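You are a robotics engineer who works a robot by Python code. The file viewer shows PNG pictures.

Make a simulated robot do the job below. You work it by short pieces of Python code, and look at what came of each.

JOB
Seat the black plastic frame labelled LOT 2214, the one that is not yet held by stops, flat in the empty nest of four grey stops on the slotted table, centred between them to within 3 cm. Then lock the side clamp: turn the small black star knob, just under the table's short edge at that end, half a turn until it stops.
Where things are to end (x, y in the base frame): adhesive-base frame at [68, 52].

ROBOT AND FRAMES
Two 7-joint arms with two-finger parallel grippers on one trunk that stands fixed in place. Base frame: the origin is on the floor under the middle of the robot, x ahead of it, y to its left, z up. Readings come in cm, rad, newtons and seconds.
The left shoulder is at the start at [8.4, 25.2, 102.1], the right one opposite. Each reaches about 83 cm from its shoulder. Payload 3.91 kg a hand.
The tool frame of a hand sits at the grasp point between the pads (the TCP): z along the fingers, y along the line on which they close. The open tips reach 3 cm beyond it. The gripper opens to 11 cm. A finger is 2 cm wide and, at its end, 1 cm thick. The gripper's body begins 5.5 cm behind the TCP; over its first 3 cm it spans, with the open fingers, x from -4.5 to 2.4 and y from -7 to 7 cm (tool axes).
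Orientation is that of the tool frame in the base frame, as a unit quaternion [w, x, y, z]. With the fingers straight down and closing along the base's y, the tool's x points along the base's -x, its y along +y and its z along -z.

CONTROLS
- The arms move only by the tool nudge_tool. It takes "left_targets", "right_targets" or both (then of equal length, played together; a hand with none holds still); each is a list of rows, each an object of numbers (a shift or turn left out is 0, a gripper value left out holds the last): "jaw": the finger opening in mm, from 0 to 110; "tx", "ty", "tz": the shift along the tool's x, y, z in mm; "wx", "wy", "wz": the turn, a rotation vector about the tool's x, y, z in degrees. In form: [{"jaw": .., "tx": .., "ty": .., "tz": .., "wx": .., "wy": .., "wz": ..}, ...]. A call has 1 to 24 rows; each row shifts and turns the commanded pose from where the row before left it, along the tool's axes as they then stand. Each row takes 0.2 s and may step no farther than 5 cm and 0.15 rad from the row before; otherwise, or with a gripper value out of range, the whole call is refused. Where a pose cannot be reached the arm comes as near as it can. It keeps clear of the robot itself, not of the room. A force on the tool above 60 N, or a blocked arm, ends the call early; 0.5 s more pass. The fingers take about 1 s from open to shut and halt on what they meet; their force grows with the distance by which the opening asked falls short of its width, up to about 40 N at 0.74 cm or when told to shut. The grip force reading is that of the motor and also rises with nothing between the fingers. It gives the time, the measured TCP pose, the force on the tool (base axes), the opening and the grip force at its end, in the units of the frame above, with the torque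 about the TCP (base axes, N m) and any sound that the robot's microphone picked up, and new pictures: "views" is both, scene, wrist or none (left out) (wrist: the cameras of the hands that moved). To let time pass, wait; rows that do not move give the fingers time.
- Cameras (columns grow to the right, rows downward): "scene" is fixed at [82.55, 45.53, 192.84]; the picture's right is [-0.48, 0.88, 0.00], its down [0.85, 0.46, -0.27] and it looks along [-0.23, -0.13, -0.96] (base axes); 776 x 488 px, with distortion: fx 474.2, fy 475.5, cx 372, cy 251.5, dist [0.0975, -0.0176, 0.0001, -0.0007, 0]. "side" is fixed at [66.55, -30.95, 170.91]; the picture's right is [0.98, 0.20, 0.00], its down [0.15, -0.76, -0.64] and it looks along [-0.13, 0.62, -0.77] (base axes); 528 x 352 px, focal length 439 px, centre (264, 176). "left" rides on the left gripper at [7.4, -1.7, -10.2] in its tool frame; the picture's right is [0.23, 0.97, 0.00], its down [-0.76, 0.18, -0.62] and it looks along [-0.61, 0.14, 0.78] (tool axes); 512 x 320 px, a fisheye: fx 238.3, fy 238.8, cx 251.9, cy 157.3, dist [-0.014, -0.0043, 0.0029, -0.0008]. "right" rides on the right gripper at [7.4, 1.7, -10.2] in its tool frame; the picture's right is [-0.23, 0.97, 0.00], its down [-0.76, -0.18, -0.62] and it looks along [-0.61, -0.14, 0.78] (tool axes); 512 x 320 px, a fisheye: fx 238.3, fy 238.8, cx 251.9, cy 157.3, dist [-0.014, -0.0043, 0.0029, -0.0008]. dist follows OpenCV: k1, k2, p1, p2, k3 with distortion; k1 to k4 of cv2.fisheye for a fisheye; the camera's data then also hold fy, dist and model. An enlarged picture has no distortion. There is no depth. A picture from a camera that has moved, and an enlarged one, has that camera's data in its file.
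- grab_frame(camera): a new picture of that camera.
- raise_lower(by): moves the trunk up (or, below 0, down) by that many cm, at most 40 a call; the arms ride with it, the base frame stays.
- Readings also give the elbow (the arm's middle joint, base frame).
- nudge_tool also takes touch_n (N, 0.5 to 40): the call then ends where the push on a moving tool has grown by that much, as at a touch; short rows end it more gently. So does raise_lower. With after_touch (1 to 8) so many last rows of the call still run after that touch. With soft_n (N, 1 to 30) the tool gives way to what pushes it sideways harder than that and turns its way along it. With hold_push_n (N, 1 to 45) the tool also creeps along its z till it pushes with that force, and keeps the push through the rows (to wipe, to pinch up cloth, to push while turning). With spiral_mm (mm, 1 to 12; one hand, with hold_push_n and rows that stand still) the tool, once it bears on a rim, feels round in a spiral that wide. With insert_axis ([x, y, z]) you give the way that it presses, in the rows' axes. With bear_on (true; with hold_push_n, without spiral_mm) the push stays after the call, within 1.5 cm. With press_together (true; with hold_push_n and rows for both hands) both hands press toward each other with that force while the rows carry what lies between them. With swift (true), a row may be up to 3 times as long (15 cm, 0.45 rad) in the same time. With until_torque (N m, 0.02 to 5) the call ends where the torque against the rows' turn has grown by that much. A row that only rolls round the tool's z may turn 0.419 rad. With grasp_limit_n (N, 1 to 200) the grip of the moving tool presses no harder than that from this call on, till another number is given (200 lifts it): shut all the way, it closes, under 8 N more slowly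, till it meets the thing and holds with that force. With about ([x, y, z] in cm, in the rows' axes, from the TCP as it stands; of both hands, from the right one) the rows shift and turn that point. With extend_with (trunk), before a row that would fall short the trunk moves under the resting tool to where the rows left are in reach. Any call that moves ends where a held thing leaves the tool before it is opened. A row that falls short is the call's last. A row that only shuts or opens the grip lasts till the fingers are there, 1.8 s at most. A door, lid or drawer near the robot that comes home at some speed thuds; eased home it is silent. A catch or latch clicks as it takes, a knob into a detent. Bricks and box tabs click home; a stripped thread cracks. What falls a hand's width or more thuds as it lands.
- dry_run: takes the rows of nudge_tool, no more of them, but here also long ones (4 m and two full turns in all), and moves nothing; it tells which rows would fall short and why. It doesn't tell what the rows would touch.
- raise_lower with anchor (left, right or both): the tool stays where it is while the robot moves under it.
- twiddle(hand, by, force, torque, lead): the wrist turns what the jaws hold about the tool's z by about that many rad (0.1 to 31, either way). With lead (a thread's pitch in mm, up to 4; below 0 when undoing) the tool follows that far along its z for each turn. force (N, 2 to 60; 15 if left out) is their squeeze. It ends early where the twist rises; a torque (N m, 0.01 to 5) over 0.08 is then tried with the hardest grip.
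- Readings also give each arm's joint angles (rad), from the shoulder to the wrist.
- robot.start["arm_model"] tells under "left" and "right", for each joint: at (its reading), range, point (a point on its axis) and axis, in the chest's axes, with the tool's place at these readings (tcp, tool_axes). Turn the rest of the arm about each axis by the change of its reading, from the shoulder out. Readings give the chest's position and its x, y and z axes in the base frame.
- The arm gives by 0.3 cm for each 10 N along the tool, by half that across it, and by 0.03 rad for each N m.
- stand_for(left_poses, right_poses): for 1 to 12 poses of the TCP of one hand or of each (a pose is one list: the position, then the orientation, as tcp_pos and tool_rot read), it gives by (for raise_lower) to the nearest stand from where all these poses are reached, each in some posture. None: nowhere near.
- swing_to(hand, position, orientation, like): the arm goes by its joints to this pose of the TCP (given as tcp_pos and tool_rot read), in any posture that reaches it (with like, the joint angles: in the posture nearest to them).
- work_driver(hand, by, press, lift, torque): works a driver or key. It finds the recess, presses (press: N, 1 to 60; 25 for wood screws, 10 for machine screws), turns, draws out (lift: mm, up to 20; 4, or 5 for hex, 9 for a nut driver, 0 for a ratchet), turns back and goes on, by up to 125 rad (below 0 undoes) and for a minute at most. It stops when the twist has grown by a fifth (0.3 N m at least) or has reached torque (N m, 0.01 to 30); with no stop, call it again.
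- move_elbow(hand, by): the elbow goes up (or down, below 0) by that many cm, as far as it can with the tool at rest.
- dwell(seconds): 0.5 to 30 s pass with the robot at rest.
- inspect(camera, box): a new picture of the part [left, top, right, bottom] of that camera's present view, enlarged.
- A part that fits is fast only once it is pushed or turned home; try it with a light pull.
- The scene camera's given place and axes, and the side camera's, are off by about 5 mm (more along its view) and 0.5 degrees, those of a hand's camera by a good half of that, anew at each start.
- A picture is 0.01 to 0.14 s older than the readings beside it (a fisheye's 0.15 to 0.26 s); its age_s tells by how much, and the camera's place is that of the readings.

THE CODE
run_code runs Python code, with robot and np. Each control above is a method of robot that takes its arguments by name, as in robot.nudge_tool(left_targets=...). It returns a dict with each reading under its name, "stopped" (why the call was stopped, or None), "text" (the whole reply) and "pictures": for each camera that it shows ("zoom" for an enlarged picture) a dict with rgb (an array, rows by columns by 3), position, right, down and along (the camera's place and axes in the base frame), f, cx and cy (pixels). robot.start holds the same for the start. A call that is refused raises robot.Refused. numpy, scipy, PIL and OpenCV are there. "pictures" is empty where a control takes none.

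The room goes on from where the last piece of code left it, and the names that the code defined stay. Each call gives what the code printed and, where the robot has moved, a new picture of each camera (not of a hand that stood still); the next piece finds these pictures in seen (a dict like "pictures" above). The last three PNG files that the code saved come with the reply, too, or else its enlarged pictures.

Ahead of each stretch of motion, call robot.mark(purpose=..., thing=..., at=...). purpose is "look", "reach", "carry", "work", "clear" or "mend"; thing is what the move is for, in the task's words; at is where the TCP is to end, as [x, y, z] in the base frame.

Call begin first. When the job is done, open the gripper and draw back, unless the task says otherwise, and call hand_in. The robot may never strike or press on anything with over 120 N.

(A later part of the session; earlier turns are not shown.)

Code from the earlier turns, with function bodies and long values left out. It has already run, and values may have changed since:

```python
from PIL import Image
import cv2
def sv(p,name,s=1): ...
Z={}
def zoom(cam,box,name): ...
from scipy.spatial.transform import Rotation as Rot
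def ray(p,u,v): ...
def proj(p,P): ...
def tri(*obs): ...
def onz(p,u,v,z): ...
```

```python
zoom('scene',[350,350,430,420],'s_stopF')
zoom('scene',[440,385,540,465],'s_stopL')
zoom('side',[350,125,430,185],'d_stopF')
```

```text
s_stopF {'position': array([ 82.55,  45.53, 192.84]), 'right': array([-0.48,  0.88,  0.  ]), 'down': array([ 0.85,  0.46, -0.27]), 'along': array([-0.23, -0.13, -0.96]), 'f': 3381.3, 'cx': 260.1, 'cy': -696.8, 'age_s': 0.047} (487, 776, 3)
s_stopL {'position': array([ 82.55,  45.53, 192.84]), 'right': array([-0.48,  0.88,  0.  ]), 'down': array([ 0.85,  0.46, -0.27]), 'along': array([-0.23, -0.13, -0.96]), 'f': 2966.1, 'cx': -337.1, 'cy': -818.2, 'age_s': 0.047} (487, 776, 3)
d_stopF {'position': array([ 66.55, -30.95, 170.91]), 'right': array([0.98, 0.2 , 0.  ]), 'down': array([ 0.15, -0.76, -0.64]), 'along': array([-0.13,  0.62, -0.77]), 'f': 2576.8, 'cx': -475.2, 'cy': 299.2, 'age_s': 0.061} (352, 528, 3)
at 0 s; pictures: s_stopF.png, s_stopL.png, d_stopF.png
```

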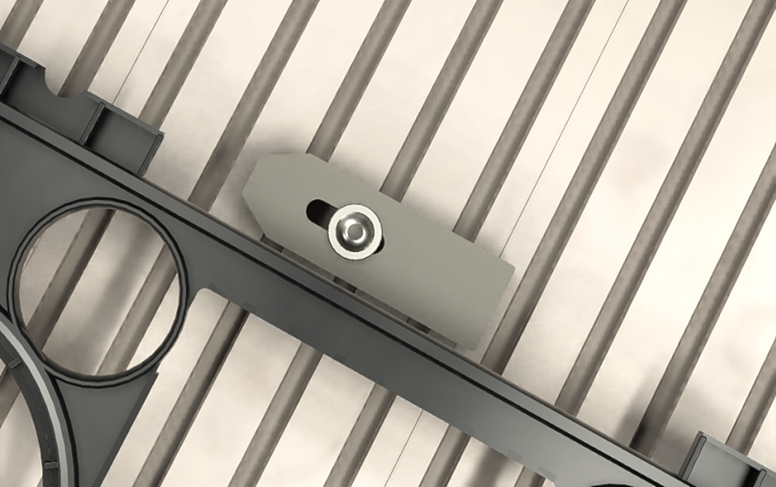

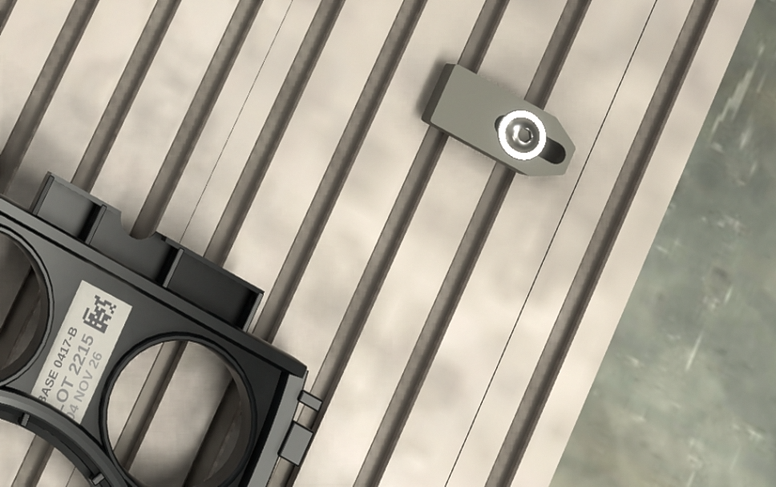

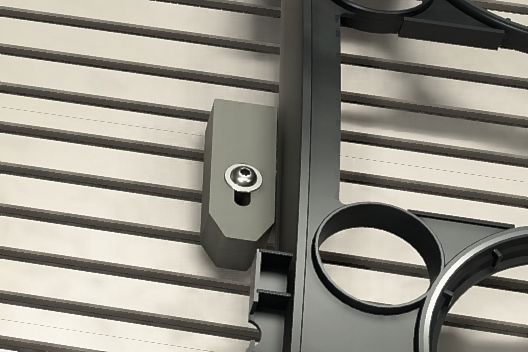

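```python
from scipy.optimize import least_squares
OBS={
 'cap_in':[('s_corner',280,211),('d_corner',195,165),('r_frame',81,168),('l_frame',171,163)],
 'cap_a':[('s_corner',324,144),('d_corner',107,148),('r_frame',71,113),('l_frame',150,118)],
 'cap_b':[('s_corner',207,176),('d_corner',165,251),('r_frame',38,179),('l_frame',126,156)],
 'QR':[('s_frame',393,91),('d_frame',115,220),('r_frame',177,407),('l_frame',282,394)],
 'QC':[('s_frame',477,70),('d_frame',66,160),('r_frame',237,322),('l_frame',337,347)],
 'scr':[('s_arc',632,58),('r_frame',459,295),('d_frame',135,30)],
 'N_screw':[('s_stop',370,231),('d_stop',240,167),('l_stop',230,291),('r_stop',241,283)],
 'N_c1':[('s_stop',526,264),('d_stop',223,93),('l_stop',382,270),('r_stop',355,230)],
 'N_c2':[('s_stop',484,347),('d_stop',292,102),('l_stop',356,334),('r_stop',315,289)],
 'N_c3':[('s_stop',279,242),('d_stop',266,219),('l_stop',147,301),('r_stop',166,319)],
 'N_c4':[('s_stop',323,159),('d_stop',195,210),('l_stop',170,235)],
 'F_screw':[('s_stopF',356,233),('d_stopF',245,173)],
 'F_c1':[('s_stopF',515,268),('d_stopF',214,99)],
 'F_c4':[('s_stopF',309,153),('d_stopF',209,211)],
 'L_screw':[('s_stopL',526,135),('d_stopL',101,120)],
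 'L_c1':[('s_stopL',457,64),('d_stopL',77,158)],
 'L_c2':[('s_stopL',429,122),('d_stopL',115,163)],
 'R_screw':[('s_arc',458,407),('d_arc',301,75)],
 'R_c1':[('s_arc',516,411),('d_arc',280,42)],
 'R_c2':[('s_arc',491,455),('d_arc',328,48)],
 'k1':[('s_knob',324,246),('d_knob',285,183),('l_knob',212,335)],
 'k2':[('s_knob',407,288),('d_knob',303,134),('l_knob',275,349)],
 'kc1':[('s_knob',304,177),('d_knob',228,205),('l_knob',200,285)],
 'kc2':[('s_knob',473,260),('d_knob',266,104),('l_knob',331,316)],
 'kc3':[('s_knob',263,261),('d_knob',310,215),('l_knob',165,353)],
 'kc4':[('s_knob',433,345),('d_knob',344,114),('l_knob',290,380)],
 'QR2':[('s_stopL',101,314),('d_stopL',325,244)],
}
cams='sdlr'
def corr(p,c,x=None):
    x=CX[c] if x is None else x
    q=dict(p);M=np.array([p['right'],p['down'],p['along']]).T
    q['position']=np.array(p['position'])+M@x[:3]
    M2=M@Rot.from_rotvec(x[3:6]).as_matrix()
    q['right'],q['down'],q['along']=M2.T
    return q
def BA(OBS,extra=None):
    names=list(OBS)
    P0=np.array([tri(*OBS[n])[0] for n in names])
    def res(x):
        r=[]
        cx={c:x[6*i:6*i+6] for i,c in enumerate(cams)}
        P=dict(zip(names,x[24:].reshape(-1,3)))
        cache={}
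        for n in names:
            for p,u,v in OBS[n]:
                if p not in cache: cache[p]=corr(Z[p],p[0],cx[p[0]])
                r+=list((proj(cache[p],P[n])[0]-[u,v])/1.2)
        for c in cams:
            s=1 if c in 'sd' else .55
            r+=list(cx[c][:3]/(s*np.array([.35,.35,.6])))+list(cx[c][3:]/(s*np.radians(.4)))
        def same(ns,ax,s):
            v=np.array([P[n][ax] for n in ns]);return list((v-v.mean())/s)
        r+=same(['cap_in','cap_a','cap_b','scr'],2,.03)
        r+=same(['N_c1','N_c2','N_c3','N_c4','F_c1','F_c4'],2,.03)
        r+=same(['L_c1','L_c2','R_c1','R_c2'],2,.03)
        r+=same(['kc1','kc2','kc3','kc4'],2,.03)
        if extra: r+=extra(P)
        return np.array(r)
    s=least_squares(res,np.r_[np.zeros(24),P0.ravel()],x_scale='jac')
    print('cost',s.cost,len(s.fun),len(s.x))
    return {c:s.x[6*i:6*i+6] for i,c in enumerate(cams)},dict(zip(names,s.x[24:].reshape(-1,3)))
CX,PT=BA(OBS)
for c in cams: print(c,CX[c][:3],np.degrees(CX[c][3:]))
for n in PT: print(n,PT[n],np.array([np.linalg.norm(proj(corr(Z[p],p[0]),PT[n])[0]-[u,v]) for p,u,v in OBS[n]]))
def C(n): return corr(Z[n],{'scene0':'s','side0':'d'}.get(n,n[0]))
def T(*obs): return tri(*[(C(p),u,v) for p,u,v in obs])
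def ortho(p,z,x0,x1,y0,y1,s=15):
    xs=np.arange(x1,x0,-1/s);ys=np.arange(y1,y0,-1/s)
    X,Y=np.meshgrid(xs,ys,indexing='ij')
    uv=proj(p,np.c_[X.ravel(),Y.ravel(),np.full(X.size,z)]).reshape(*X.shape,2).astype('float32')
    im=cv2.remap(np.asarray(p['rgb']).astype('uint8'),uv[...,0],uv[...,1],cv2.INTER_CUBIC)
    for x in range(int(np.ceil(x0/5))*5,int(x1)+1,5):
        r=int((x1-x)*s);cv2.line(im,(0,r),(im.shape[1],r),(0,160,255),1);cv2.putText(im,str(x),(2,r-2),0,.5,(255,0,0),1)
    for y in range(int(np.ceil(y0/5))*5,int(y1)+1,5):
        c=int((y1-y)*s);cv2.line(im,(c,0),(c,im.shape[0]),(0,160,255),1);cv2.putText(im,str(y),(c+2,12),0,.5,(255,0,0),1)
    return im
Image.fromarray(ortho(C('scene0'),89,30,110,-5,80,13)).save('o1.png')
Image.fromarray(ortho(C('s_frame'),91,47,93,-2,32,22)).save('o2.png')
```

```text
cost 26.2625241986434 202 105
s [0.52 0.56 0.27] [-0.44  0.13  0.1 ]
d [0.15 0.   0.17] [ 0.1  -0.15 -0.03]
l [-0.21 -0.03  0.06] [ 0.17 -0.23  0.16]
r [-0.06 -0.03 -0.52] [0.09 0.23 0.13]
cap_in [40.58  1.97 86.02] [0.64 0.43 0.94 2.13]
cap_a [37.58  1.99 86.01] [0.56 1.09 0.43 1.06]
cap_b [40.63 -0.97 86.02] [0.39 0.54 0.62 0.89]
QR [58.11  5.97 89.92] [0.5  0.84 0.31 0.44]
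QC [52.51 11.24 88.76] [1.15 0.32 0.84 0.96]
scr [55.47 28.58 86.03] [0.75 1.5  0.12]
N_screw [56.08 48.66 88.52] [0.28 0.6  0.76 0.97]
N_c1 [54.63 53.2  88.05] [0.46 0.53 0.56 0.61]
N_c2 [57.5  53.23 88.05] [1.13 0.55 1.59 0.78]
N_c3 [57.54 46.41 88.05] [0.8  0.46 1.13 0.8 ]
N_c4 [54.65 46.42 88.05] [1.   1.32 0.47]
F_screw [81.85 49.18 88.41] [0.23 0.33]
F_c1 [80.48 53.81 88.05] [0.3  0.59]
F_c4 [80.47 46.89 88.06] [0.64 1.26]
L_screw [73.33 74.34 87.83] [0.18 0.3 ]
L_c1 [72.3  71.46 87.34] [0.23 0.46]
L_c2 [74.44 71.42 87.34] [0.65 1.04]
R_screw [72.38 29.78 87.94] [0.45 0.48]
R_c1 [71.34 31.85 87.33] [0.37 0.46]
R_c2 [73.42 31.87 87.35] [0.58 0.77]
k1 [38.99 59.23 86.57] [0.45 0.51 0.15]
k2 [39.   62.24 86.56] [0.16 0.09 0.23]
kc1 [37.05 57.66 86.46] [0.3  1.02 0.7 ]
kc2 [37.05 63.79 86.48] [0.71 0.97 1.28]
kc3 [40.36 57.7  86.45] [0.83 1.36 1.82]
kc4 [40.33 63.82 86.46] [0.6  1.3  1.24]
QR2 [85.13 63.89 90.02] [0.63 0.98]
at 0 s; pictures: o1.png, o2.png
```

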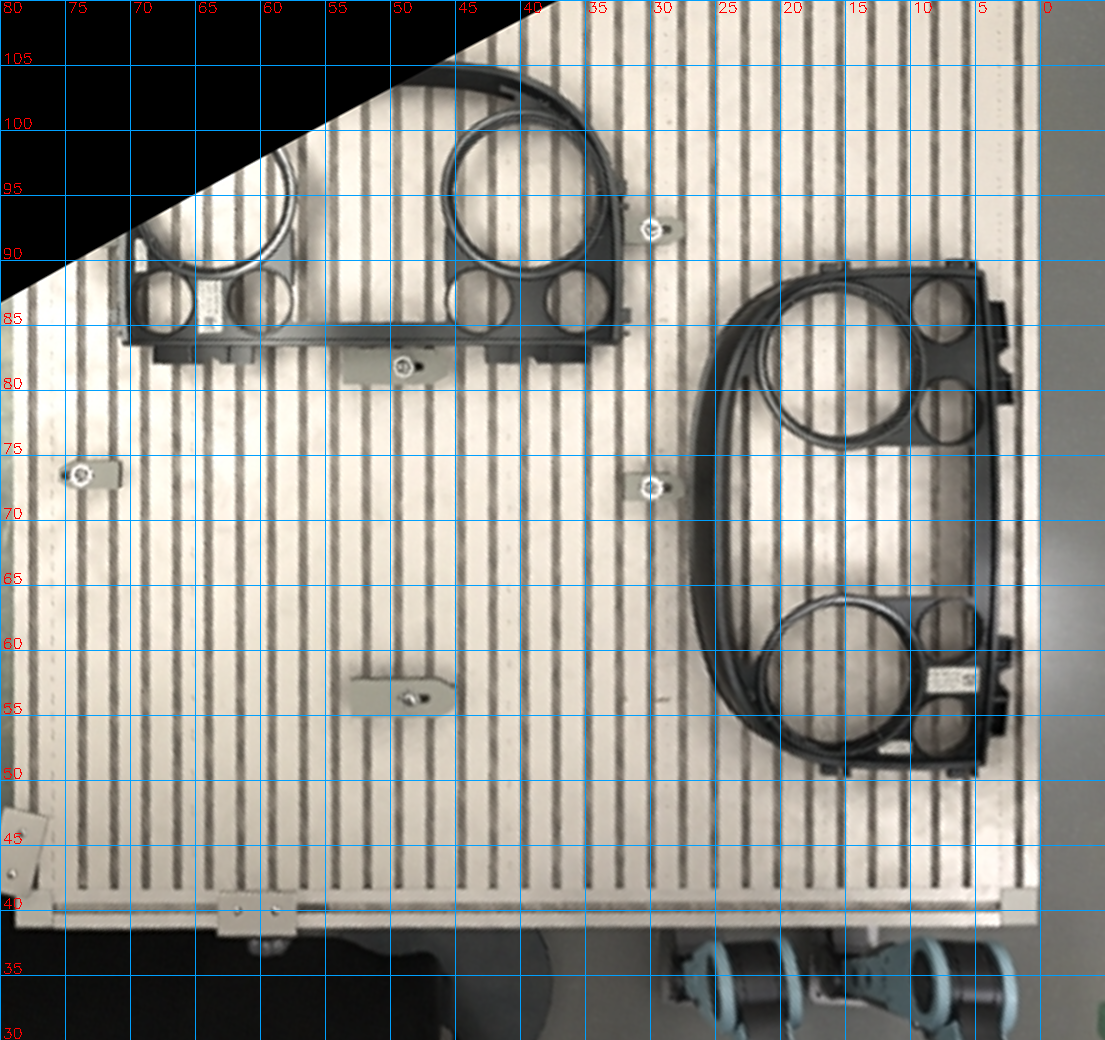

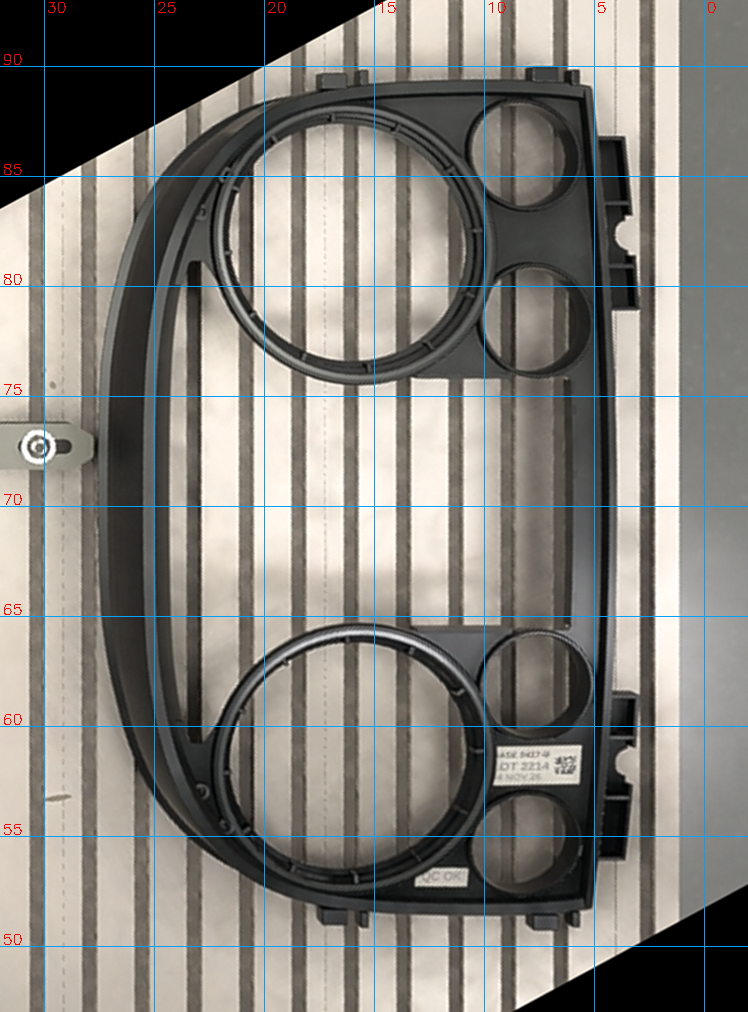

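```python
zt=86.02
print('bar inner corners',T(('s_bar',430,123),('d_bar',88,79)),T(('s_bar',279,356),('d_bar',405,139)))
print('top corners',T(('s_frame',422,27),('d_frame',31,224),('r_frame',145,323),('l_frame',241,317)),T(('s_frame',188,390),('d_frame',484,311)))
print('tab',T(('s_bar',170,387),('d_bar',482,245)))
for n,a,b in [('small1',(432,66),(74,199)),('small2',(383,132),(161,207)),('small3',(282,294),(356,243)),('small4',(237,375),(445,268)),('big1',(486,143),(139,121)),('big2',(343,377),(400,170))]:
    print(n,T(('s_frame',*a),('d_frame',*b)))
print('seated stops', onz(C('d_stopL'),450,166,87.85), onz(C('d_other2'),232,296,87.85), onz(C('d_other2'),468,72,88.45),onz(C('d_other2'),483,24,88.05))
print('F other side',onz(C('s_stopF'),473,351,88.05),onz(C('s_stopF'),264,236,88.05))
print('seated base outline')
for uv in [(72,250),(150,268),(205,276),(255,281),(300,282),(350,275),(390,253),(415,222),(430,185)]: print(onz(C('d_other2'),*uv,zt))
print('arch base')
for uv in [(540,20),(530,100),(500,190),(460,275),(420,345),(380,408),(340,468)]: print(onz(C('s_arc'),*uv,zt),onz(C('s_arc'),*uv,zt+.3))
def bright(name,s=2,g=.5):
    a=np.asarray(Z[name]['rgb']).astype(float)/255
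    im=Image.fromarray((255*a**g).astype('uint8'));im=im.resize((im.width*s,im.height*s),Image.BICUBIC);im.save(name+'_b.png')
bright('d_bar');bright('s_arc');bright('d_other2')
def quat(M):
    q=Rot.from_matrix(M).as_quat();return [float(q[3]),float(q[0]),float(q[1]),float(q[2])]
def mat(q): return Rot.from_quat([q[1],q[2],q[3],q[0]]).as_matrix()
D0=np.diag([-1.,1,-1])
def Rz(a): return Rot.from_euler('z',a,degrees=True).as_matrix()
print(robot.stand_for(left_poses=[[70.2,5.3,91.5]+quat(D0),[70.2,5.3,99]+quat(D0),[58.8,51.6,91.5]+quat(Rz(-90)@D0)])['text'])
print(robot.stand_for(left_poses=[[70.2,25,91.5]+quat(D0),[70.2,25,99]+quat(D0),[58.8,51.6,91.5]+quat(Rz(90)@D0)])['text'])
```

```text
bar inner corners (array([64.4 ,  6.15, 90.65]), array([0., 0.])) (array([75.87,  6.12, 90.81]), array([0.08, 0.08]))
top corners (array([51.07,  4.56, 88.81]), array([0.12, 0.09, 0.05, 0.06])) (array([89.14,  4.62, 89.11]), array([0.03, 0.03]))
tab (array([78.93,  2.87, 90.55]), array([0.02, 0.02]))
small1 (array([54.15,  7.52, 89.13]), array([0.02, 0.02]))
small2 (array([61.91,  7.55, 90.68]), array([0.04, 0.04]))
small3 (array([78.42,  7.66, 90.63]), array([0.02, 0.02]))
small4 (array([86.05,  7.61, 89.23]), array([0.03, 0.03]))
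big1 (array([58.35, 15.83, 90.01]), array([0.02, 0.02]))
big2 (array([81.96, 15.74, 89.76]), array([0., 0.]))
seated stops [92.2  74.18 87.85] [92.44 29.83 87.85] [107.44  49.62  88.45] [109.1   54.49  88.05]
F other side [83.16 53.81 88.05] [83.22 46.83 88.05]
seated base outline
[83.76 32.61 86.02]
[88.32 32.22 86.02]
[91.49 32.29 86.02]
[94.37 32.51 86.02]
[96.96 32.97 86.02]
[99.88 34.07 86.02]
[102.34  36.18  86.02]
[104.04  38.85  86.02]
[105.23  41.94  86.02]
arch base
[55.85 24.22 86.02] [55.92 24.28 86.32]
[59.2  25.6  86.02] [59.26 25.66 86.32]
[63.28 26.43 86.02] [63.33 26.49 86.32]
[67.29 26.77 86.02] [67.34 26.82 86.32]
[70.69 26.78 86.02] [70.72 26.83 86.32]
[73.78 26.64 86.02] [73.81 26.7  86.32]
[76.73 26.45 86.02] [76.75 26.5  86.32]
by: None
by: None
at 0 s; pictures: scene, side, d_bar_b.png, s_arc_b.png, d_other2_b.png
```

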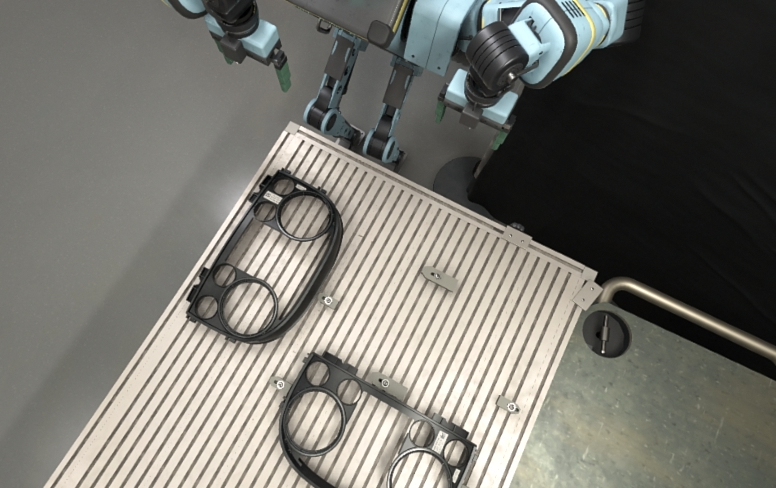

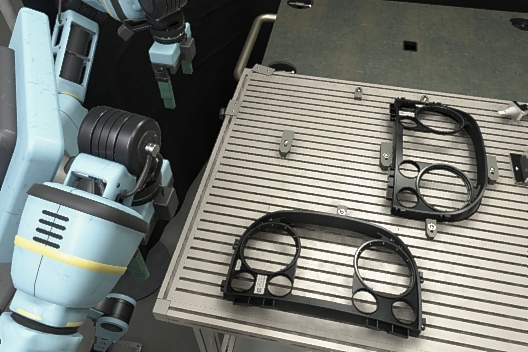

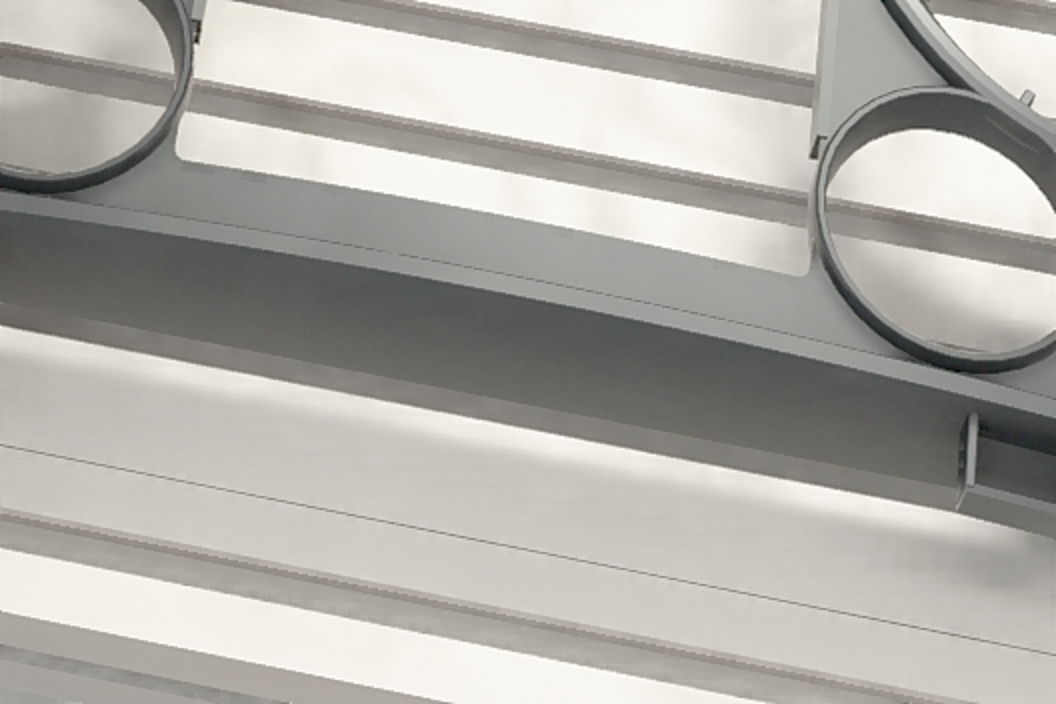

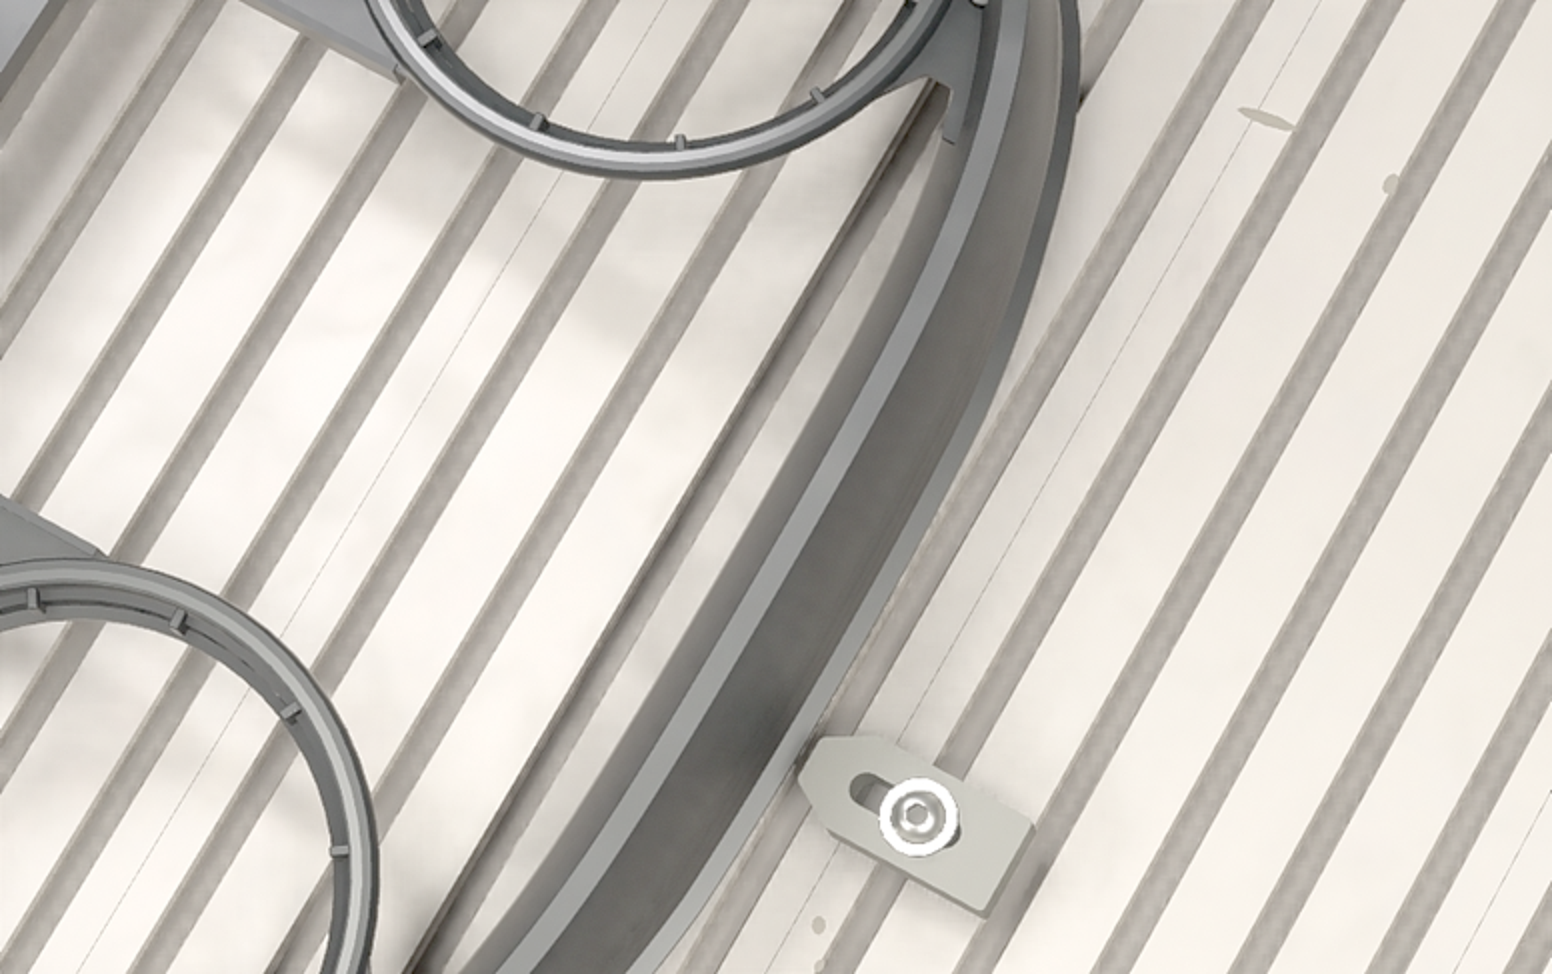

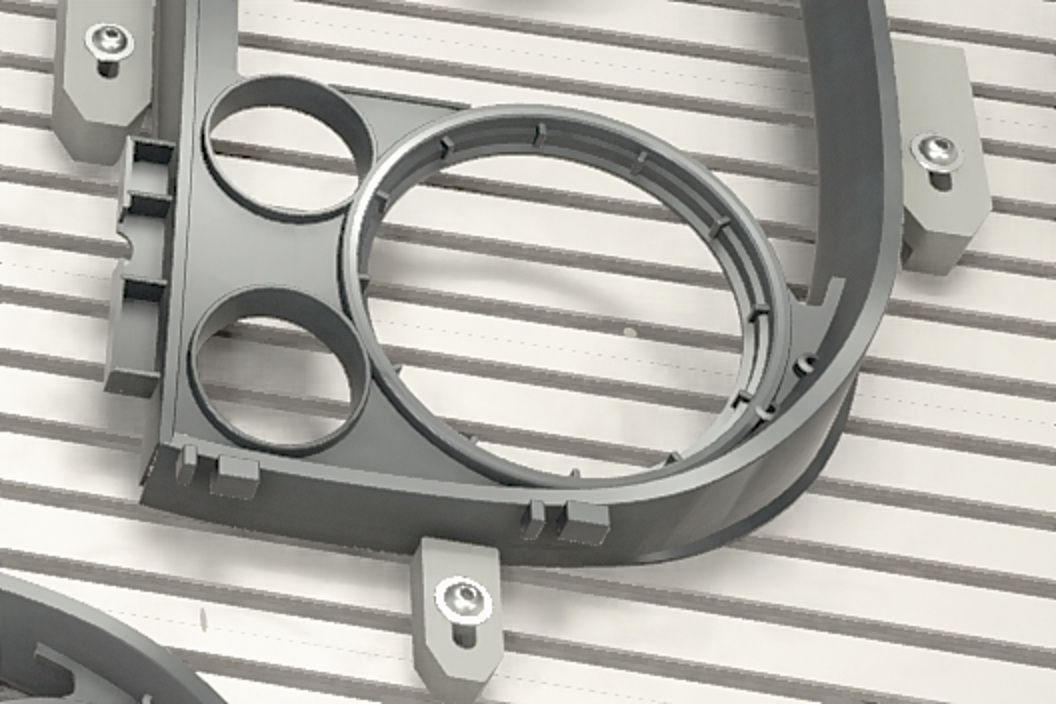

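```python
AM=robot.start['arm_model']
S=dict(robot.start)
def chest(S): return np.array(S['chest position'],float),np.array(S['chest axes'],float).T
def rv(a,t):
    K=np.array([[0,-a[2],a[1]],[a[2],0,-a[0]],[-a[1],a[0],0]]);return np.eye(3)+np.sin(t)*K+(1-np.cos(t))*K@K
def fk(h,q,ch=None,pts=False):
    m=AM[h];cp,cR=ch if ch is not None else chest(S)
    R=cR.copy();t=cp.copy();P=[]
    for i in range(7):
        a=np.array(m['axis'][i]);a=a/np.linalg.norm(a);p=np.array(m['point'][i])
        P.append(R@p+t)
        r=rv(a,q[i]-m['at'][i]);t=t+R@(p-r@p);R=R@r
    out=(R@np.array(m['tcp'])+t,R@np.array(m['tool_axes']).T)
    return out+(np.array(P),) if pts else out
print(fk('left',S['left_joint angles'],pts=True))
def ik(h,p,R,q0,ch=None,w=.02,mar=.03):
    rg=np.array(AM[h]['range']);lo,hi=rg[:,0]+mar,rg[:,1]-mar
    q0=np.clip(q0,lo+1e-4,hi-1e-4)
    def f(q):
        a,b=fk(h,q,ch);return np.r_[a-p,30*Rot.from_matrix(b@R.T).as_rotvec(),w*(q-q0)]
    s=least_squares(f,q0,bounds=(lo,hi),max_nfev=60)
    return s.x,np.linalg.norm(s.fun[:6])
def Ry(a): return Rot.from_euler('y',a,degrees=True).as_matrix()
def Rx(a): return Rot.from_euler('x',a,degrees=True).as_matrix()
qL=np.array(S['left_joint angles'])
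def sf(ps,h='left'):
    return robot.stand_for(**{h+'_poses':[[float(v) for v in p]+quat(R) for p,R in ps]})['text']
for tilt in [0,10,20,30,40]:
    G=Ry(-tilt)@D0
    print('tilt',tilt,G[:,2])
    for n,p,R in [('bar',[70.1,5.1,91],G),('barplace',[58.8,51.6,91],Rz(-90)@G),('arch',[70.1,25,91],G),('archplace',[59.3,51.6,91],Rz(90)@G)]:
        q,e=ik('left',np.array(p),R,qL);print('  ',n,q,round(e,2),sf([(p,R)]))
```

```text
(array([ 32.85,  40.52, 111.24]), array([[-1., -0.,  0.],
       [-0.,  1., -0.],
       [-0., -0., -1.]]), array([[  8.41,  18.13, 102.01],
       [  8.41,  25.13, 102.01],
       [  7.32,  33.89, 106.69],
       [  7.28,  53.79, 119.15],
       [ 15.92,  51.05, 124.  ],
       [ 32.84,  40.52, 130.25],
       [ 32.85,  40.52, 124.75]]))
tilt 0 [ 0.  0. -1.]
   bar [-0.84  2.54  1.57  1.54  1.64 -1.37  0.94] 15.61 by: None
   barplace [-0.32  2.28  0.61  1.12  2.13 -1.39 -1.57] 0.0 by: 0.0
   arch [-0.84  2.54  1.57  1.17  1.63 -1.59  0.57] 5.26 by: None
   archplace [-0.29  2.35  0.47  1.09  2.27 -1.34  1.52] 0.0 by: 0.0
tilt 10 [ 0.17  0.   -0.98]
   bar [-0.85  2.54  1.57  1.59  1.5  -1.3   0.99] 13.82 by: None
   barplace [-0.38  2.26  0.68  1.    2.28 -1.45 -1.68] 0.0 by: 0.0
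   arch [-0.84  2.54  1.57  1.21  1.54 -1.48  0.61] 2.78 by: 0.0
   archplace [-0.27  2.37  0.49  1.19  2.06 -1.32  1.67] 0.0 by: 0.0
tilt 20 [ 0.34  0.   -0.94]
   bar [-0.86  2.54  1.57  1.64  1.34 -1.24  1.05] 12.18 by: 0.0
   barplace [-0.46  2.25  0.73  0.87  2.43 -1.53 -1.79] 0.0 by: 0.0
   arch [-0.84  2.54  1.57  1.26  1.43 -1.39  0.67] 0.39 by: 0.0
   archplace [-0.26  2.39  0.49  1.27  1.88 -1.33  1.8 ] 0.0 by: 0.0
tilt 30 [ 0.5   0.   -0.87]
   bar [-0.88  2.54  1.57  1.7   1.16 -1.19  1.13] 10.73 by: 0.0
   barplace [-0.55  2.27  0.72  0.7   2.64 -1.63 -1.9 ] 0.0 by: None
   arch [-0.54  2.54  1.05  1.42  1.57 -0.98  0.84] 0.0 by: 0.0
   archplace [-0.31  2.38  0.59  1.34  1.65 -1.42  1.94] 0.0 by: 0.0
tilt 40 [ 0.64  0.   -0.77]
   bar [-0.91  2.54  1.57  1.75  0.96 -1.16  1.22] 9.51 by: 0.0
   barplace [-0.72  2.3   0.89  0.47  2.73 -1.8  -1.96] 0.0 by: None
   arch [-0.43  2.54  0.85  1.57  1.38 -0.77  1.09] 0.0 by: 0.0
   archplace [-0.36  2.39  0.64  1.39  1.46 -1.51  2.05] 0.0 by: 0.0
at 0 s; pictures: scene, side
```

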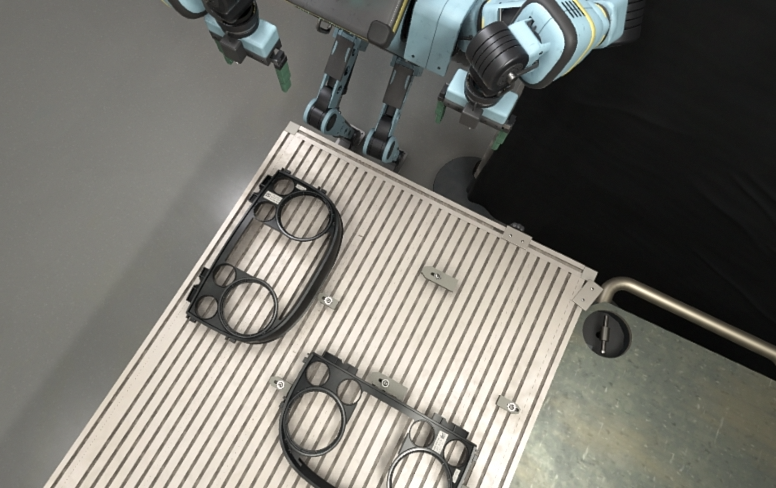

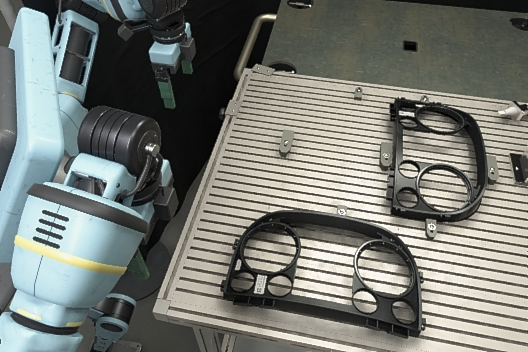

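```python
def line_plane(p,a,b):
    p=C(p) if isinstance(p,str) else p
    o,d1=ray(p,*a);_,d2=ray(p,*b);n=np.cross(d1,d2);return o,n/np.linalg.norm(n)
def profile(p,A,B,n=80):
    p=C(p) if isinstance(p,str) else p
    P=np.linspace(A,B,n);uv=proj(p,P).astype('float32')
    g=np.asarray(p['rgb']).astype('float32').mean(2)
    return P,cv2.remap(g,uv[None,:,0],uv[None,:,1],cv2.INTER_LINEAR)[0]
def edges(name,A,B,off,n=200,thr=.04):
    p=C(name) if isinstance(name,str) else name
    v=np.mean([profile(p,np.array(A)+t*np.array(off),np.array(B)+t*np.array(off),n)[1] for t in np.linspace(-1,1,15)],0)
    P=np.linspace(A,B,n);d=np.gradient(np.log(v+10))
    out=[]
    for i in range(3,n-3):
        if abs(d[i])>thr and abs(d[i])==np.abs(d[i-2:i+3]).max():
            r=P[i]-p['position'];r=r/r[2];out.append(P[i]);print('  ',P[i],'slope',np.round(r[:2],3),int(v[i-3]),'->',int(v[i+3]))
    return out
print('scene');edges('s_bar',[70.1,2,91],[70.1,8,91],[.5,0,0],thr=.02)
print('side');edges('d_bar',[70.1,1,91],[70.1,7,91],[.5,0,0],thr=.02)
print('seated scene');edges('s_stopF',[82,54.8,91],[87,54.8,91],[0,.4,0],thr=.02)
print('seated side');edges('d_stopF',[81,53,91],[87,53,91],[0,.6,0],thr=.015)
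print('arch scene');edges('s_arc',[70.1,23,91],[70.1,29,91],[.4,0,0],thr=.02)
print('arch side');edges('d_arc',[70.1,20,91],[70.1,27,91],[.4,0,0],thr=.02)
rng=np.random.default_rng(0)
def sols(h,p,R,n=25,ch=None):
    rg=np.array(AM[h]['range']);out=[]
    for i in range(n):
        q,e=ik(h,np.array(p,float),R,rng.uniform(rg[:,0],rg[:,1]),ch)
        if e<.05: out.append(q)
    return sorted(out,key=lambda q:q[2])
G=Ry(-20)@D0
for n,p,R in [('bar',[69.5,5.1,91.6],G),('barup',[69.5,5.1,97],G),('barplace',[58.8,52.3,91.6],Rz(-90)@G),('barplaceup',[58.8,52.3,96],Rz(-90)@G)]:
    print(n,sf([(p,R)]))
    for q in sols('left',p,R,14): print('   ',q,fk('left',q,pts=True)[2][3])
bright('d_stopF');bright('s_bar')
```

```text
scene
   [70.1   2.27 91.  ] slope [0.12 0.43] 244 -> 110
   [70.1   2.39 91.  ] slope [0.12 0.43] 121 -> 53
   [70.1   2.51 91.  ] slope [0.12 0.43] 55 -> 53
   [70.1   2.69 91.  ] slope [0.12 0.43] 53 -> 98
   [70.1   2.96 91.  ] slope [0.12 0.43] 116 -> 226
   [70.1   3.99 91.  ] slope [0.12 0.42] 222 -> 92
   [70.1   4.35 91.  ] slope [0.12 0.41] 93 -> 22
   [70.1  4.5 91. ] slope [0.12 0.41] 21 -> 16
   [70.1   4.71 91.  ] slope [0.12 0.41] 15 -> 54
   [70.1   4.92 91.  ] slope [0.12 0.41] 55 -> 73
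   [70.1   6.01 91.  ] slope [0.12 0.4 ] 89 -> 53
   [70.1   6.34 91.  ] slope [0.12 0.39] 53 -> 80
   [70.1   6.91 91.  ] slope [0.12 0.39] 89 -> 130
   [70.1   7.19 91.  ] slope [0.12 0.39] 125 -> 112
side
   [70.1   1.84 91.  ] slope [-0.04 -0.41] 170 -> 211
   [70.1   2.27 91.  ] slope [-0.04 -0.41] 224 -> 67
   [70.1   2.69 91.  ] slope [-0.04 -0.42] 62 -> 44
   [70.1   4.65 91.  ] slope [-0.04 -0.45] 29 -> 100
   [70.1   4.98 91.  ] slope [-0.04 -0.45] 100 -> 96
   [70.1  6.1 91. ] slope [-0.04 -0.46] 103 -> 238
seated scene
   [83.43 54.8  91.  ] slope [-0.01 -0.09] 139 -> 85
   [83.51 54.8  91.  ] slope [-0.01 -0.09] 81 -> 111
   [83.86 54.8  91.  ] slope [-0.01 -0.09] 114 -> 30
   [83.96 54.8  91.  ] slope [-0.01 -0.09] 20 -> 108
   [85.24 54.8  91.  ] slope [-0.03 -0.09] 113 -> 146
   [86.75 54.8  91.  ] slope [-0.04 -0.09] 82 -> 18
   [86.9 54.8 91. ] slope [-0.04 -0.09] 18 -> 0
seated side
   [82.27 53.   91.  ] slope [-0.2  -1.05] 146 -> 135
   [82.45 53.   91.  ] slope [-0.2  -1.05] 135 -> 118
   [82.69 53.   91.  ] slope [-0.2  -1.05] 117 -> 84
   [82.84 53.   91.  ] slope [-0.2  -1.05] 85 -> 76
   [83.47 53.   91.  ] slope [-0.21 -1.05] 65 -> 58
   [83.68 53.   91.  ] slope [-0.21 -1.05] 53 -> 65
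   [84.02 53.   91.  ] slope [-0.22 -1.05] 64 -> 50
   [85.28 53.   91.  ] slope [-0.23 -1.05] 52 -> 190
arch scene
   [70.1  23.24 91.  ] slope [0.12 0.23] 48 -> 95
   [70.1  23.57 91.  ] slope [0.12 0.22] 117 -> 190
   [70.1  24.36 91.  ] slope [0.12 0.21] 192 -> 69
   [70.1  24.81 91.  ] slope [0.12 0.21] 61 -> 54
   [70.1  25.02 91.  ] slope [0.12 0.21] 54 -> 99
   [70.1  25.56 91.  ] slope [0.12 0.2 ] 99 -> 41
   [70.1  26.89 91.  ] slope [0.12 0.19] 43 -> 43
   [70.1  27.16 91.  ] slope [0.12 0.19] 45 -> 91
   [70.1  27.64 91.  ] slope [0.12 0.18] 91 -> 100
   [70.1  27.73 91.  ] slope [0.12 0.18] 101 -> 102
   [70.1  28.34 91.  ] slope [0.12 0.18] 89 -> 163
arch side
   [70.1  21.06 91.  ] slope [-0.04 -0.65] 84 -> 51
   [70.1  21.41 91.  ] slope [-0.04 -0.66] 51 -> 46
   [70.1  21.62 91.  ] slope [-0.04 -0.66] 46 -> 75
   [70.1  21.76 91.  ] slope [-0.04 -0.66] 72 -> 48
   [70.1  22.74 91.  ] slope [-0.04 -0.67] 39 -> 10
   [70.1  23.17 91.  ] slope [-0.04 -0.68] 13 -> 22
   [70.1  25.73 91.  ] slope [-0.04 -0.71] 28 -> 109
   [70.1 26.3 91. ] slope [-0.04 -0.72] 105 -> 60
   [70.1  26.47 91.  ] slope [-0.04 -0.72] 59 -> 165
bar by: 0.0
    [ 2.59  0.06 -2.15  1.03  1.95 -1.12  0.86] [ 39.6   24.71 113.98]
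    [ 2.34  0.14 -1.62  1.03 -1.69  1.41 -2.24] [ 41.35  26.97 107.26]
    [ 2.34  0.15 -1.62  1.03  1.45 -1.41  0.9 ] [ 41.36  27.   107.22]
    [ 2.18  0.13 -1.3   1.03  1.16 -1.57  0.86] [ 41.78  26.52 102.86]
    [ 2.17  0.13 -1.29  1.03 -1.99  1.58 -2.29] [ 41.78  26.47 102.75]
barup by: 0.0
    [ 2.46  0.11 -1.69  0.96 -1.55  1.43 -2.29] [ 40.55  25.93 111.09]
    [ 2.22  0.08 -1.16  0.96 -2.05  1.69 -2.35] [ 41.72  24.93 104.58]
    [ 2.05 -0.04 -0.73  0.96  0.65 -1.86  0.64] [ 41.58  21.65 100.03]
barplace by: 0.0
    [ 2.41  0.97 -1.77  0.82 -1.12  1.71  1.45] [ 29.11  50.99 106.42]
    [ 2.08  0.94 -1.03  0.82  1.57 -1.91 -1.64] [ 30.14  50.51 101.55]
    [ 2.01  0.91 -0.85  0.82 -1.7   1.97  1.49] [ 30.66  50.   100.36]
    [-0.36  2.41  0.24  0.82 -0.29  1.47  1.17] [ 30.7   46.91 114.06]
    [-0.61  2.19  1.09  0.82 -0.95  1.64  1.41] [ 29.07  50.62 108.31]
    [2.33 0.19 1.59 0.82 1.62 1.93 0.6 ] [ 40.15  34.35 106.91]
    [2.52 0.23 2.   0.82 1.19 1.74 0.63] [ 38.77  35.41 111.43]
barplaceup by: None
    [ 2.49  0.93 -1.77  0.75  2.01 -1.8  -1.69] [ 29.7   50.09 108.34]
    [ 2.42  0.94 -1.61  0.75 -1.24  1.84  1.47] [ 29.92  50.14 107.29]
    [ 2.37  0.94 -1.47  0.75  1.82 -1.87 -1.66] [ 30.1   50.15 106.48]
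    [ 2.32  0.93 -1.36  0.75 -1.39  1.9   1.48] [ 30.33  50.06 105.8 ]
    [ 2.21  0.91 -1.1   0.75 -1.57  1.98  1.49] [ 30.93  49.71 104.24]
    [ 2.21  0.91 -1.1   0.75  1.57 -1.98 -1.65] [ 30.91  49.73 104.22]
    [-0.3   2.54 -0.04  0.75 -0.02  1.56  1.08] [ 31.75  44.19 116.45]
    [2.41 0.22 1.59 0.75 1.57 1.98 0.65] [ 39.36  35.23 109.52]
at 0 s; pictures: scene, side, d_stopF_b.png, s_bar_b.png
```

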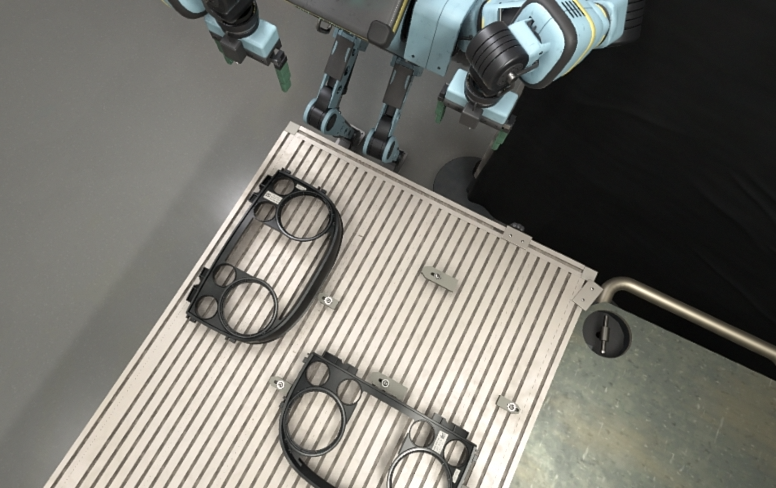

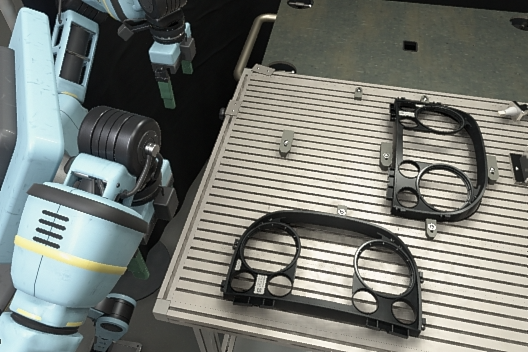

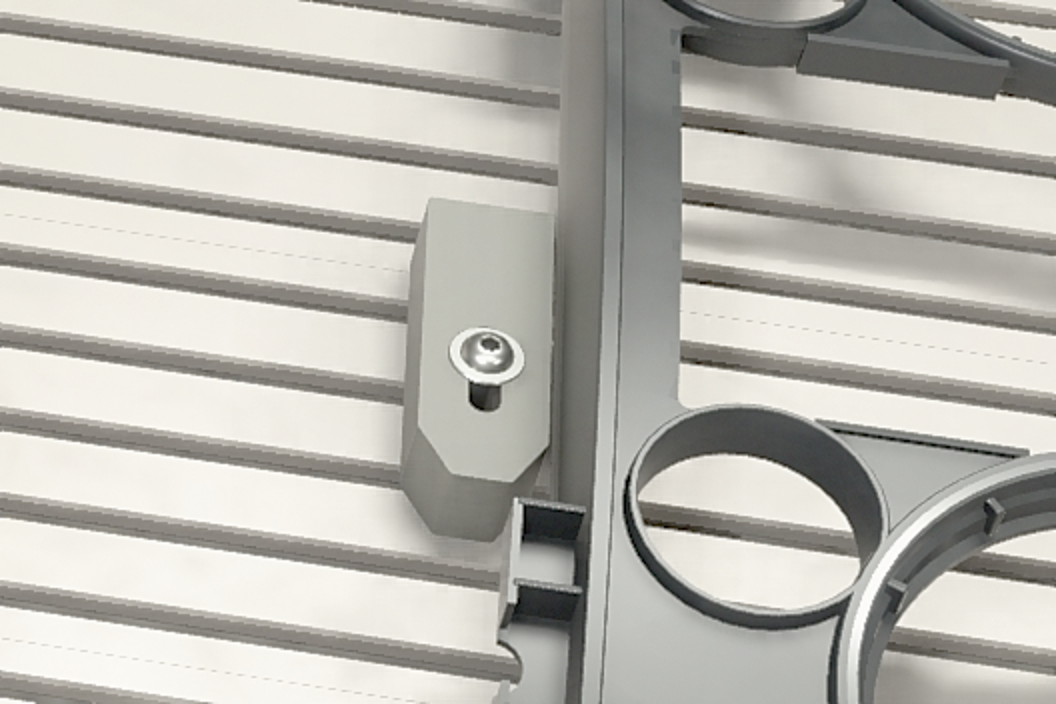

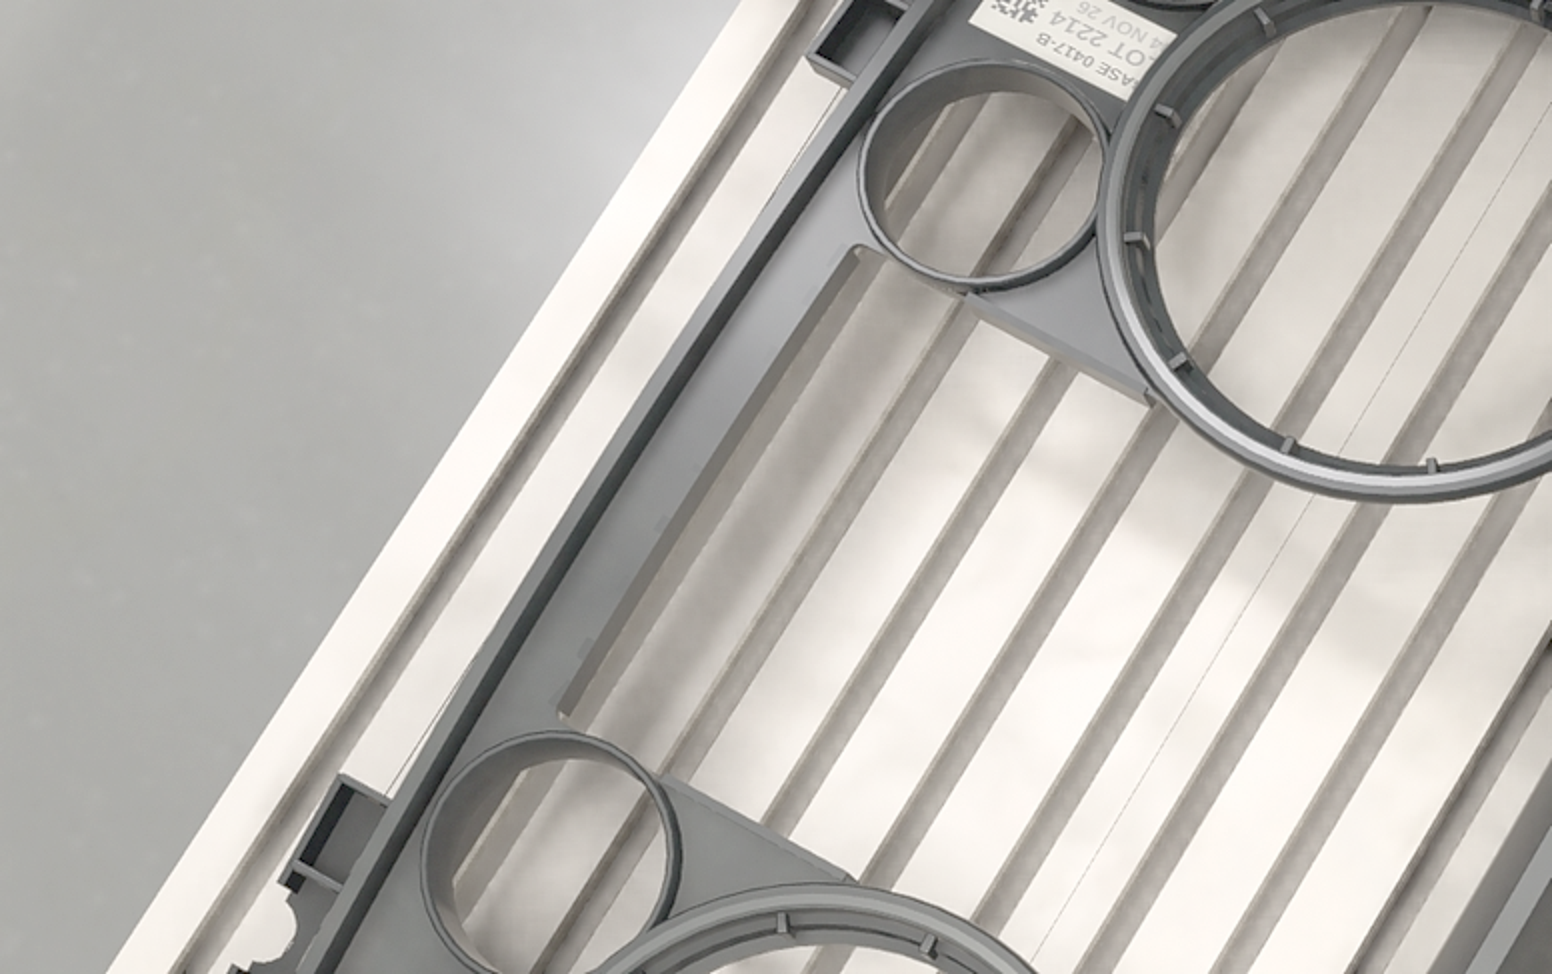

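```python
from scipy.spatial.transform import Slerp
TILT=16
G=Ry(-TILT)@D0; GP=Rz(-90)@G
pg=np.array([69.75,5.18,91.6])
for n,p,R in [('bar',pg,G),('barup',pg+[0,0,4.5],G),('pre',pg-8*G[:,2],G),('place',[58.65,52,91.6],GP),('placeup',[58.65,52,96],GP)]:
    print(n,sf([(p,R)]),ik('left',np.array(p),R,np.array([2.45,.3,-1.8,.9,1.7,-1.5,0])))
def rows_from(p0,R0,poses,jaws=None):
    rows=[]
    for i,(p,R) in enumerate(poses):
        t=R0.T@(np.array(p)-p0)*10;w=np.degrees(Rot.from_matrix(R0.T@R).as_rotvec())
        r=dict(zip(['tx','ty','tz','wx','wy','wz'],[float(v) for v in np.r_[t,w]]))
        if jaws is not None and jaws[i] is not None: r['jaw']=float(jaws[i])
        rows.append(r);p0=np.array(p,float);R0=R
    return rows
def pose(S,h='left'): return np.array(S[h+'_tcp_pos'],float),mat(S[h+'_tool_rot'])
p0,R0=pose(S)
pre=pg-8*G[:,2]
print(robot.dry_run(left_targets=rows_from(p0,R0,[(pre,G)]))['text'])
qpre,_=ik('left',pre,G,np.array([2.45,.1,-1.8,.9,1.7,-1.4,.9]))
print(qpre)
print('right',fk('right',S['right_joint angles'],pts=True)[2])
for t in np.linspace(0,1,11):
    p,R,P=fk('left',qL+(qpre-qL)*t,pts=True)
    d=(pre-p0)/np.linalg.norm(pre-p0);e=(p-p0)-d*((p-p0)@d)
    print(round(t,1),p,R[:,2],'elb',P[3],'wr',P[5],round(np.linalg.norm(e),1))
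```

```text
bar by: 0.0 (array([ 2.41,  0.09, -1.79,  0.92,  1.68, -1.37,  0.82]), np.float64(2.187153249452546e-05))
barup by: 0.0 (array([ 2.48,  0.06, -1.77,  0.85,  1.72, -1.44,  0.77]), np.float64(1.7728589448187706e-05))
pre by: 0.0 (array([ 2.54,  0.11, -1.75,  0.96,  1.74, -1.48,  0.83]), np.float64(3.170329854771254e-05))
place by: 0.0 (array([ 2.38,  1.  , -1.68,  0.91,  1.9 , -1.71, -1.62]), np.float64(4.854290139712938e-05))
placeup by: 0.0 (array([ 2.48,  0.96, -1.71,  0.84,  1.91, -1.79, -1.63]), np.float64(0.0003456862554699257))
left hand would fall short: row 1 (row 1: joint 2 at its end (1 is at the shoulder); short by 16.4 cm and 0.087 rad; another posture of the arm reaches the last pose; with extend_with the robot looks for a place from which the rows are in reach)
[ 2.54  0.11 -1.74  0.96  1.73 -1.49  0.84]
right [[  8.41 -18.27 102.01]
 [  8.41 -25.27 102.01]
 [ 16.94 -26.33 107.1 ]
 [ 36.63 -25.94 119.89]
 [ 40.48 -18.13 125.34]
 [ 43.27   0.58 134.21]
 [ 43.26   0.57 128.72]]
0.0 [ 32.85  40.52 111.24] [ 0. -0. -1.] elb [  7.28  53.79 119.15] wr [ 32.84  40.52 130.25] 0.1
0.1 [ 35.07  44.99 108.54] [ 0.08 -0.23 -0.97] elb [  7.07  56.73 112.8 ] wr [ 33.47  49.33 126.98] 5.7
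0.2 [ 38.47  47.33 104.48] [ 0.14 -0.42 -0.9 ] elb [  9.05  58.23 106.56] wr [ 35.87  55.28 121.55] 11.2
0.3 [ 43.12  46.84 100.04] [ 0.14 -0.56 -0.81] elb [ 13.01  58.22 101.27] wr [ 40.37  57.51 115.52] 15.7
0.4 [48.54 43.37 96.21] [ 0.11 -0.65 -0.75] elb [18.41 56.71 97.62] wr [ 46.46  55.79 110.45] 18.2
0.5 [53.89 37.4  93.65] [ 0.05 -0.69 -0.72] elb [24.51 53.79 96.05] wr [ 53.01  50.49 107.4 ] 18.4
0.6 [58.39 29.87 92.49] [-0.02 -0.66 -0.75] elb [30.46 49.65 96.67] wr [ 58.76  42.48 106.7 ] 16.3
0.7 [61.69 22.   92.5 ] [-0.05 -0.58 -0.82] elb [35.48 44.52 99.28] wr [ 62.72  32.93 108.01] 12.9
0.8 [63.99 14.89 93.46] [-0.03 -0.43 -0.9 ] elb [ 38.93  38.66 103.38] wr [ 64.49  22.97 110.66] 9.0
0.9 [65.82  9.25 95.52] [ 0.08 -0.23 -0.97] elb [ 40.41  32.36 108.31] wr [ 64.21  13.55 113.97] 4.9
1.0 [67.54  5.18 99.29] [ 0.28 -0.   -0.96] elb [ 39.84  25.91 113.33] wr [ 62.3    5.18 117.56] 0.0
at 0 s; pictures: scene, side
```

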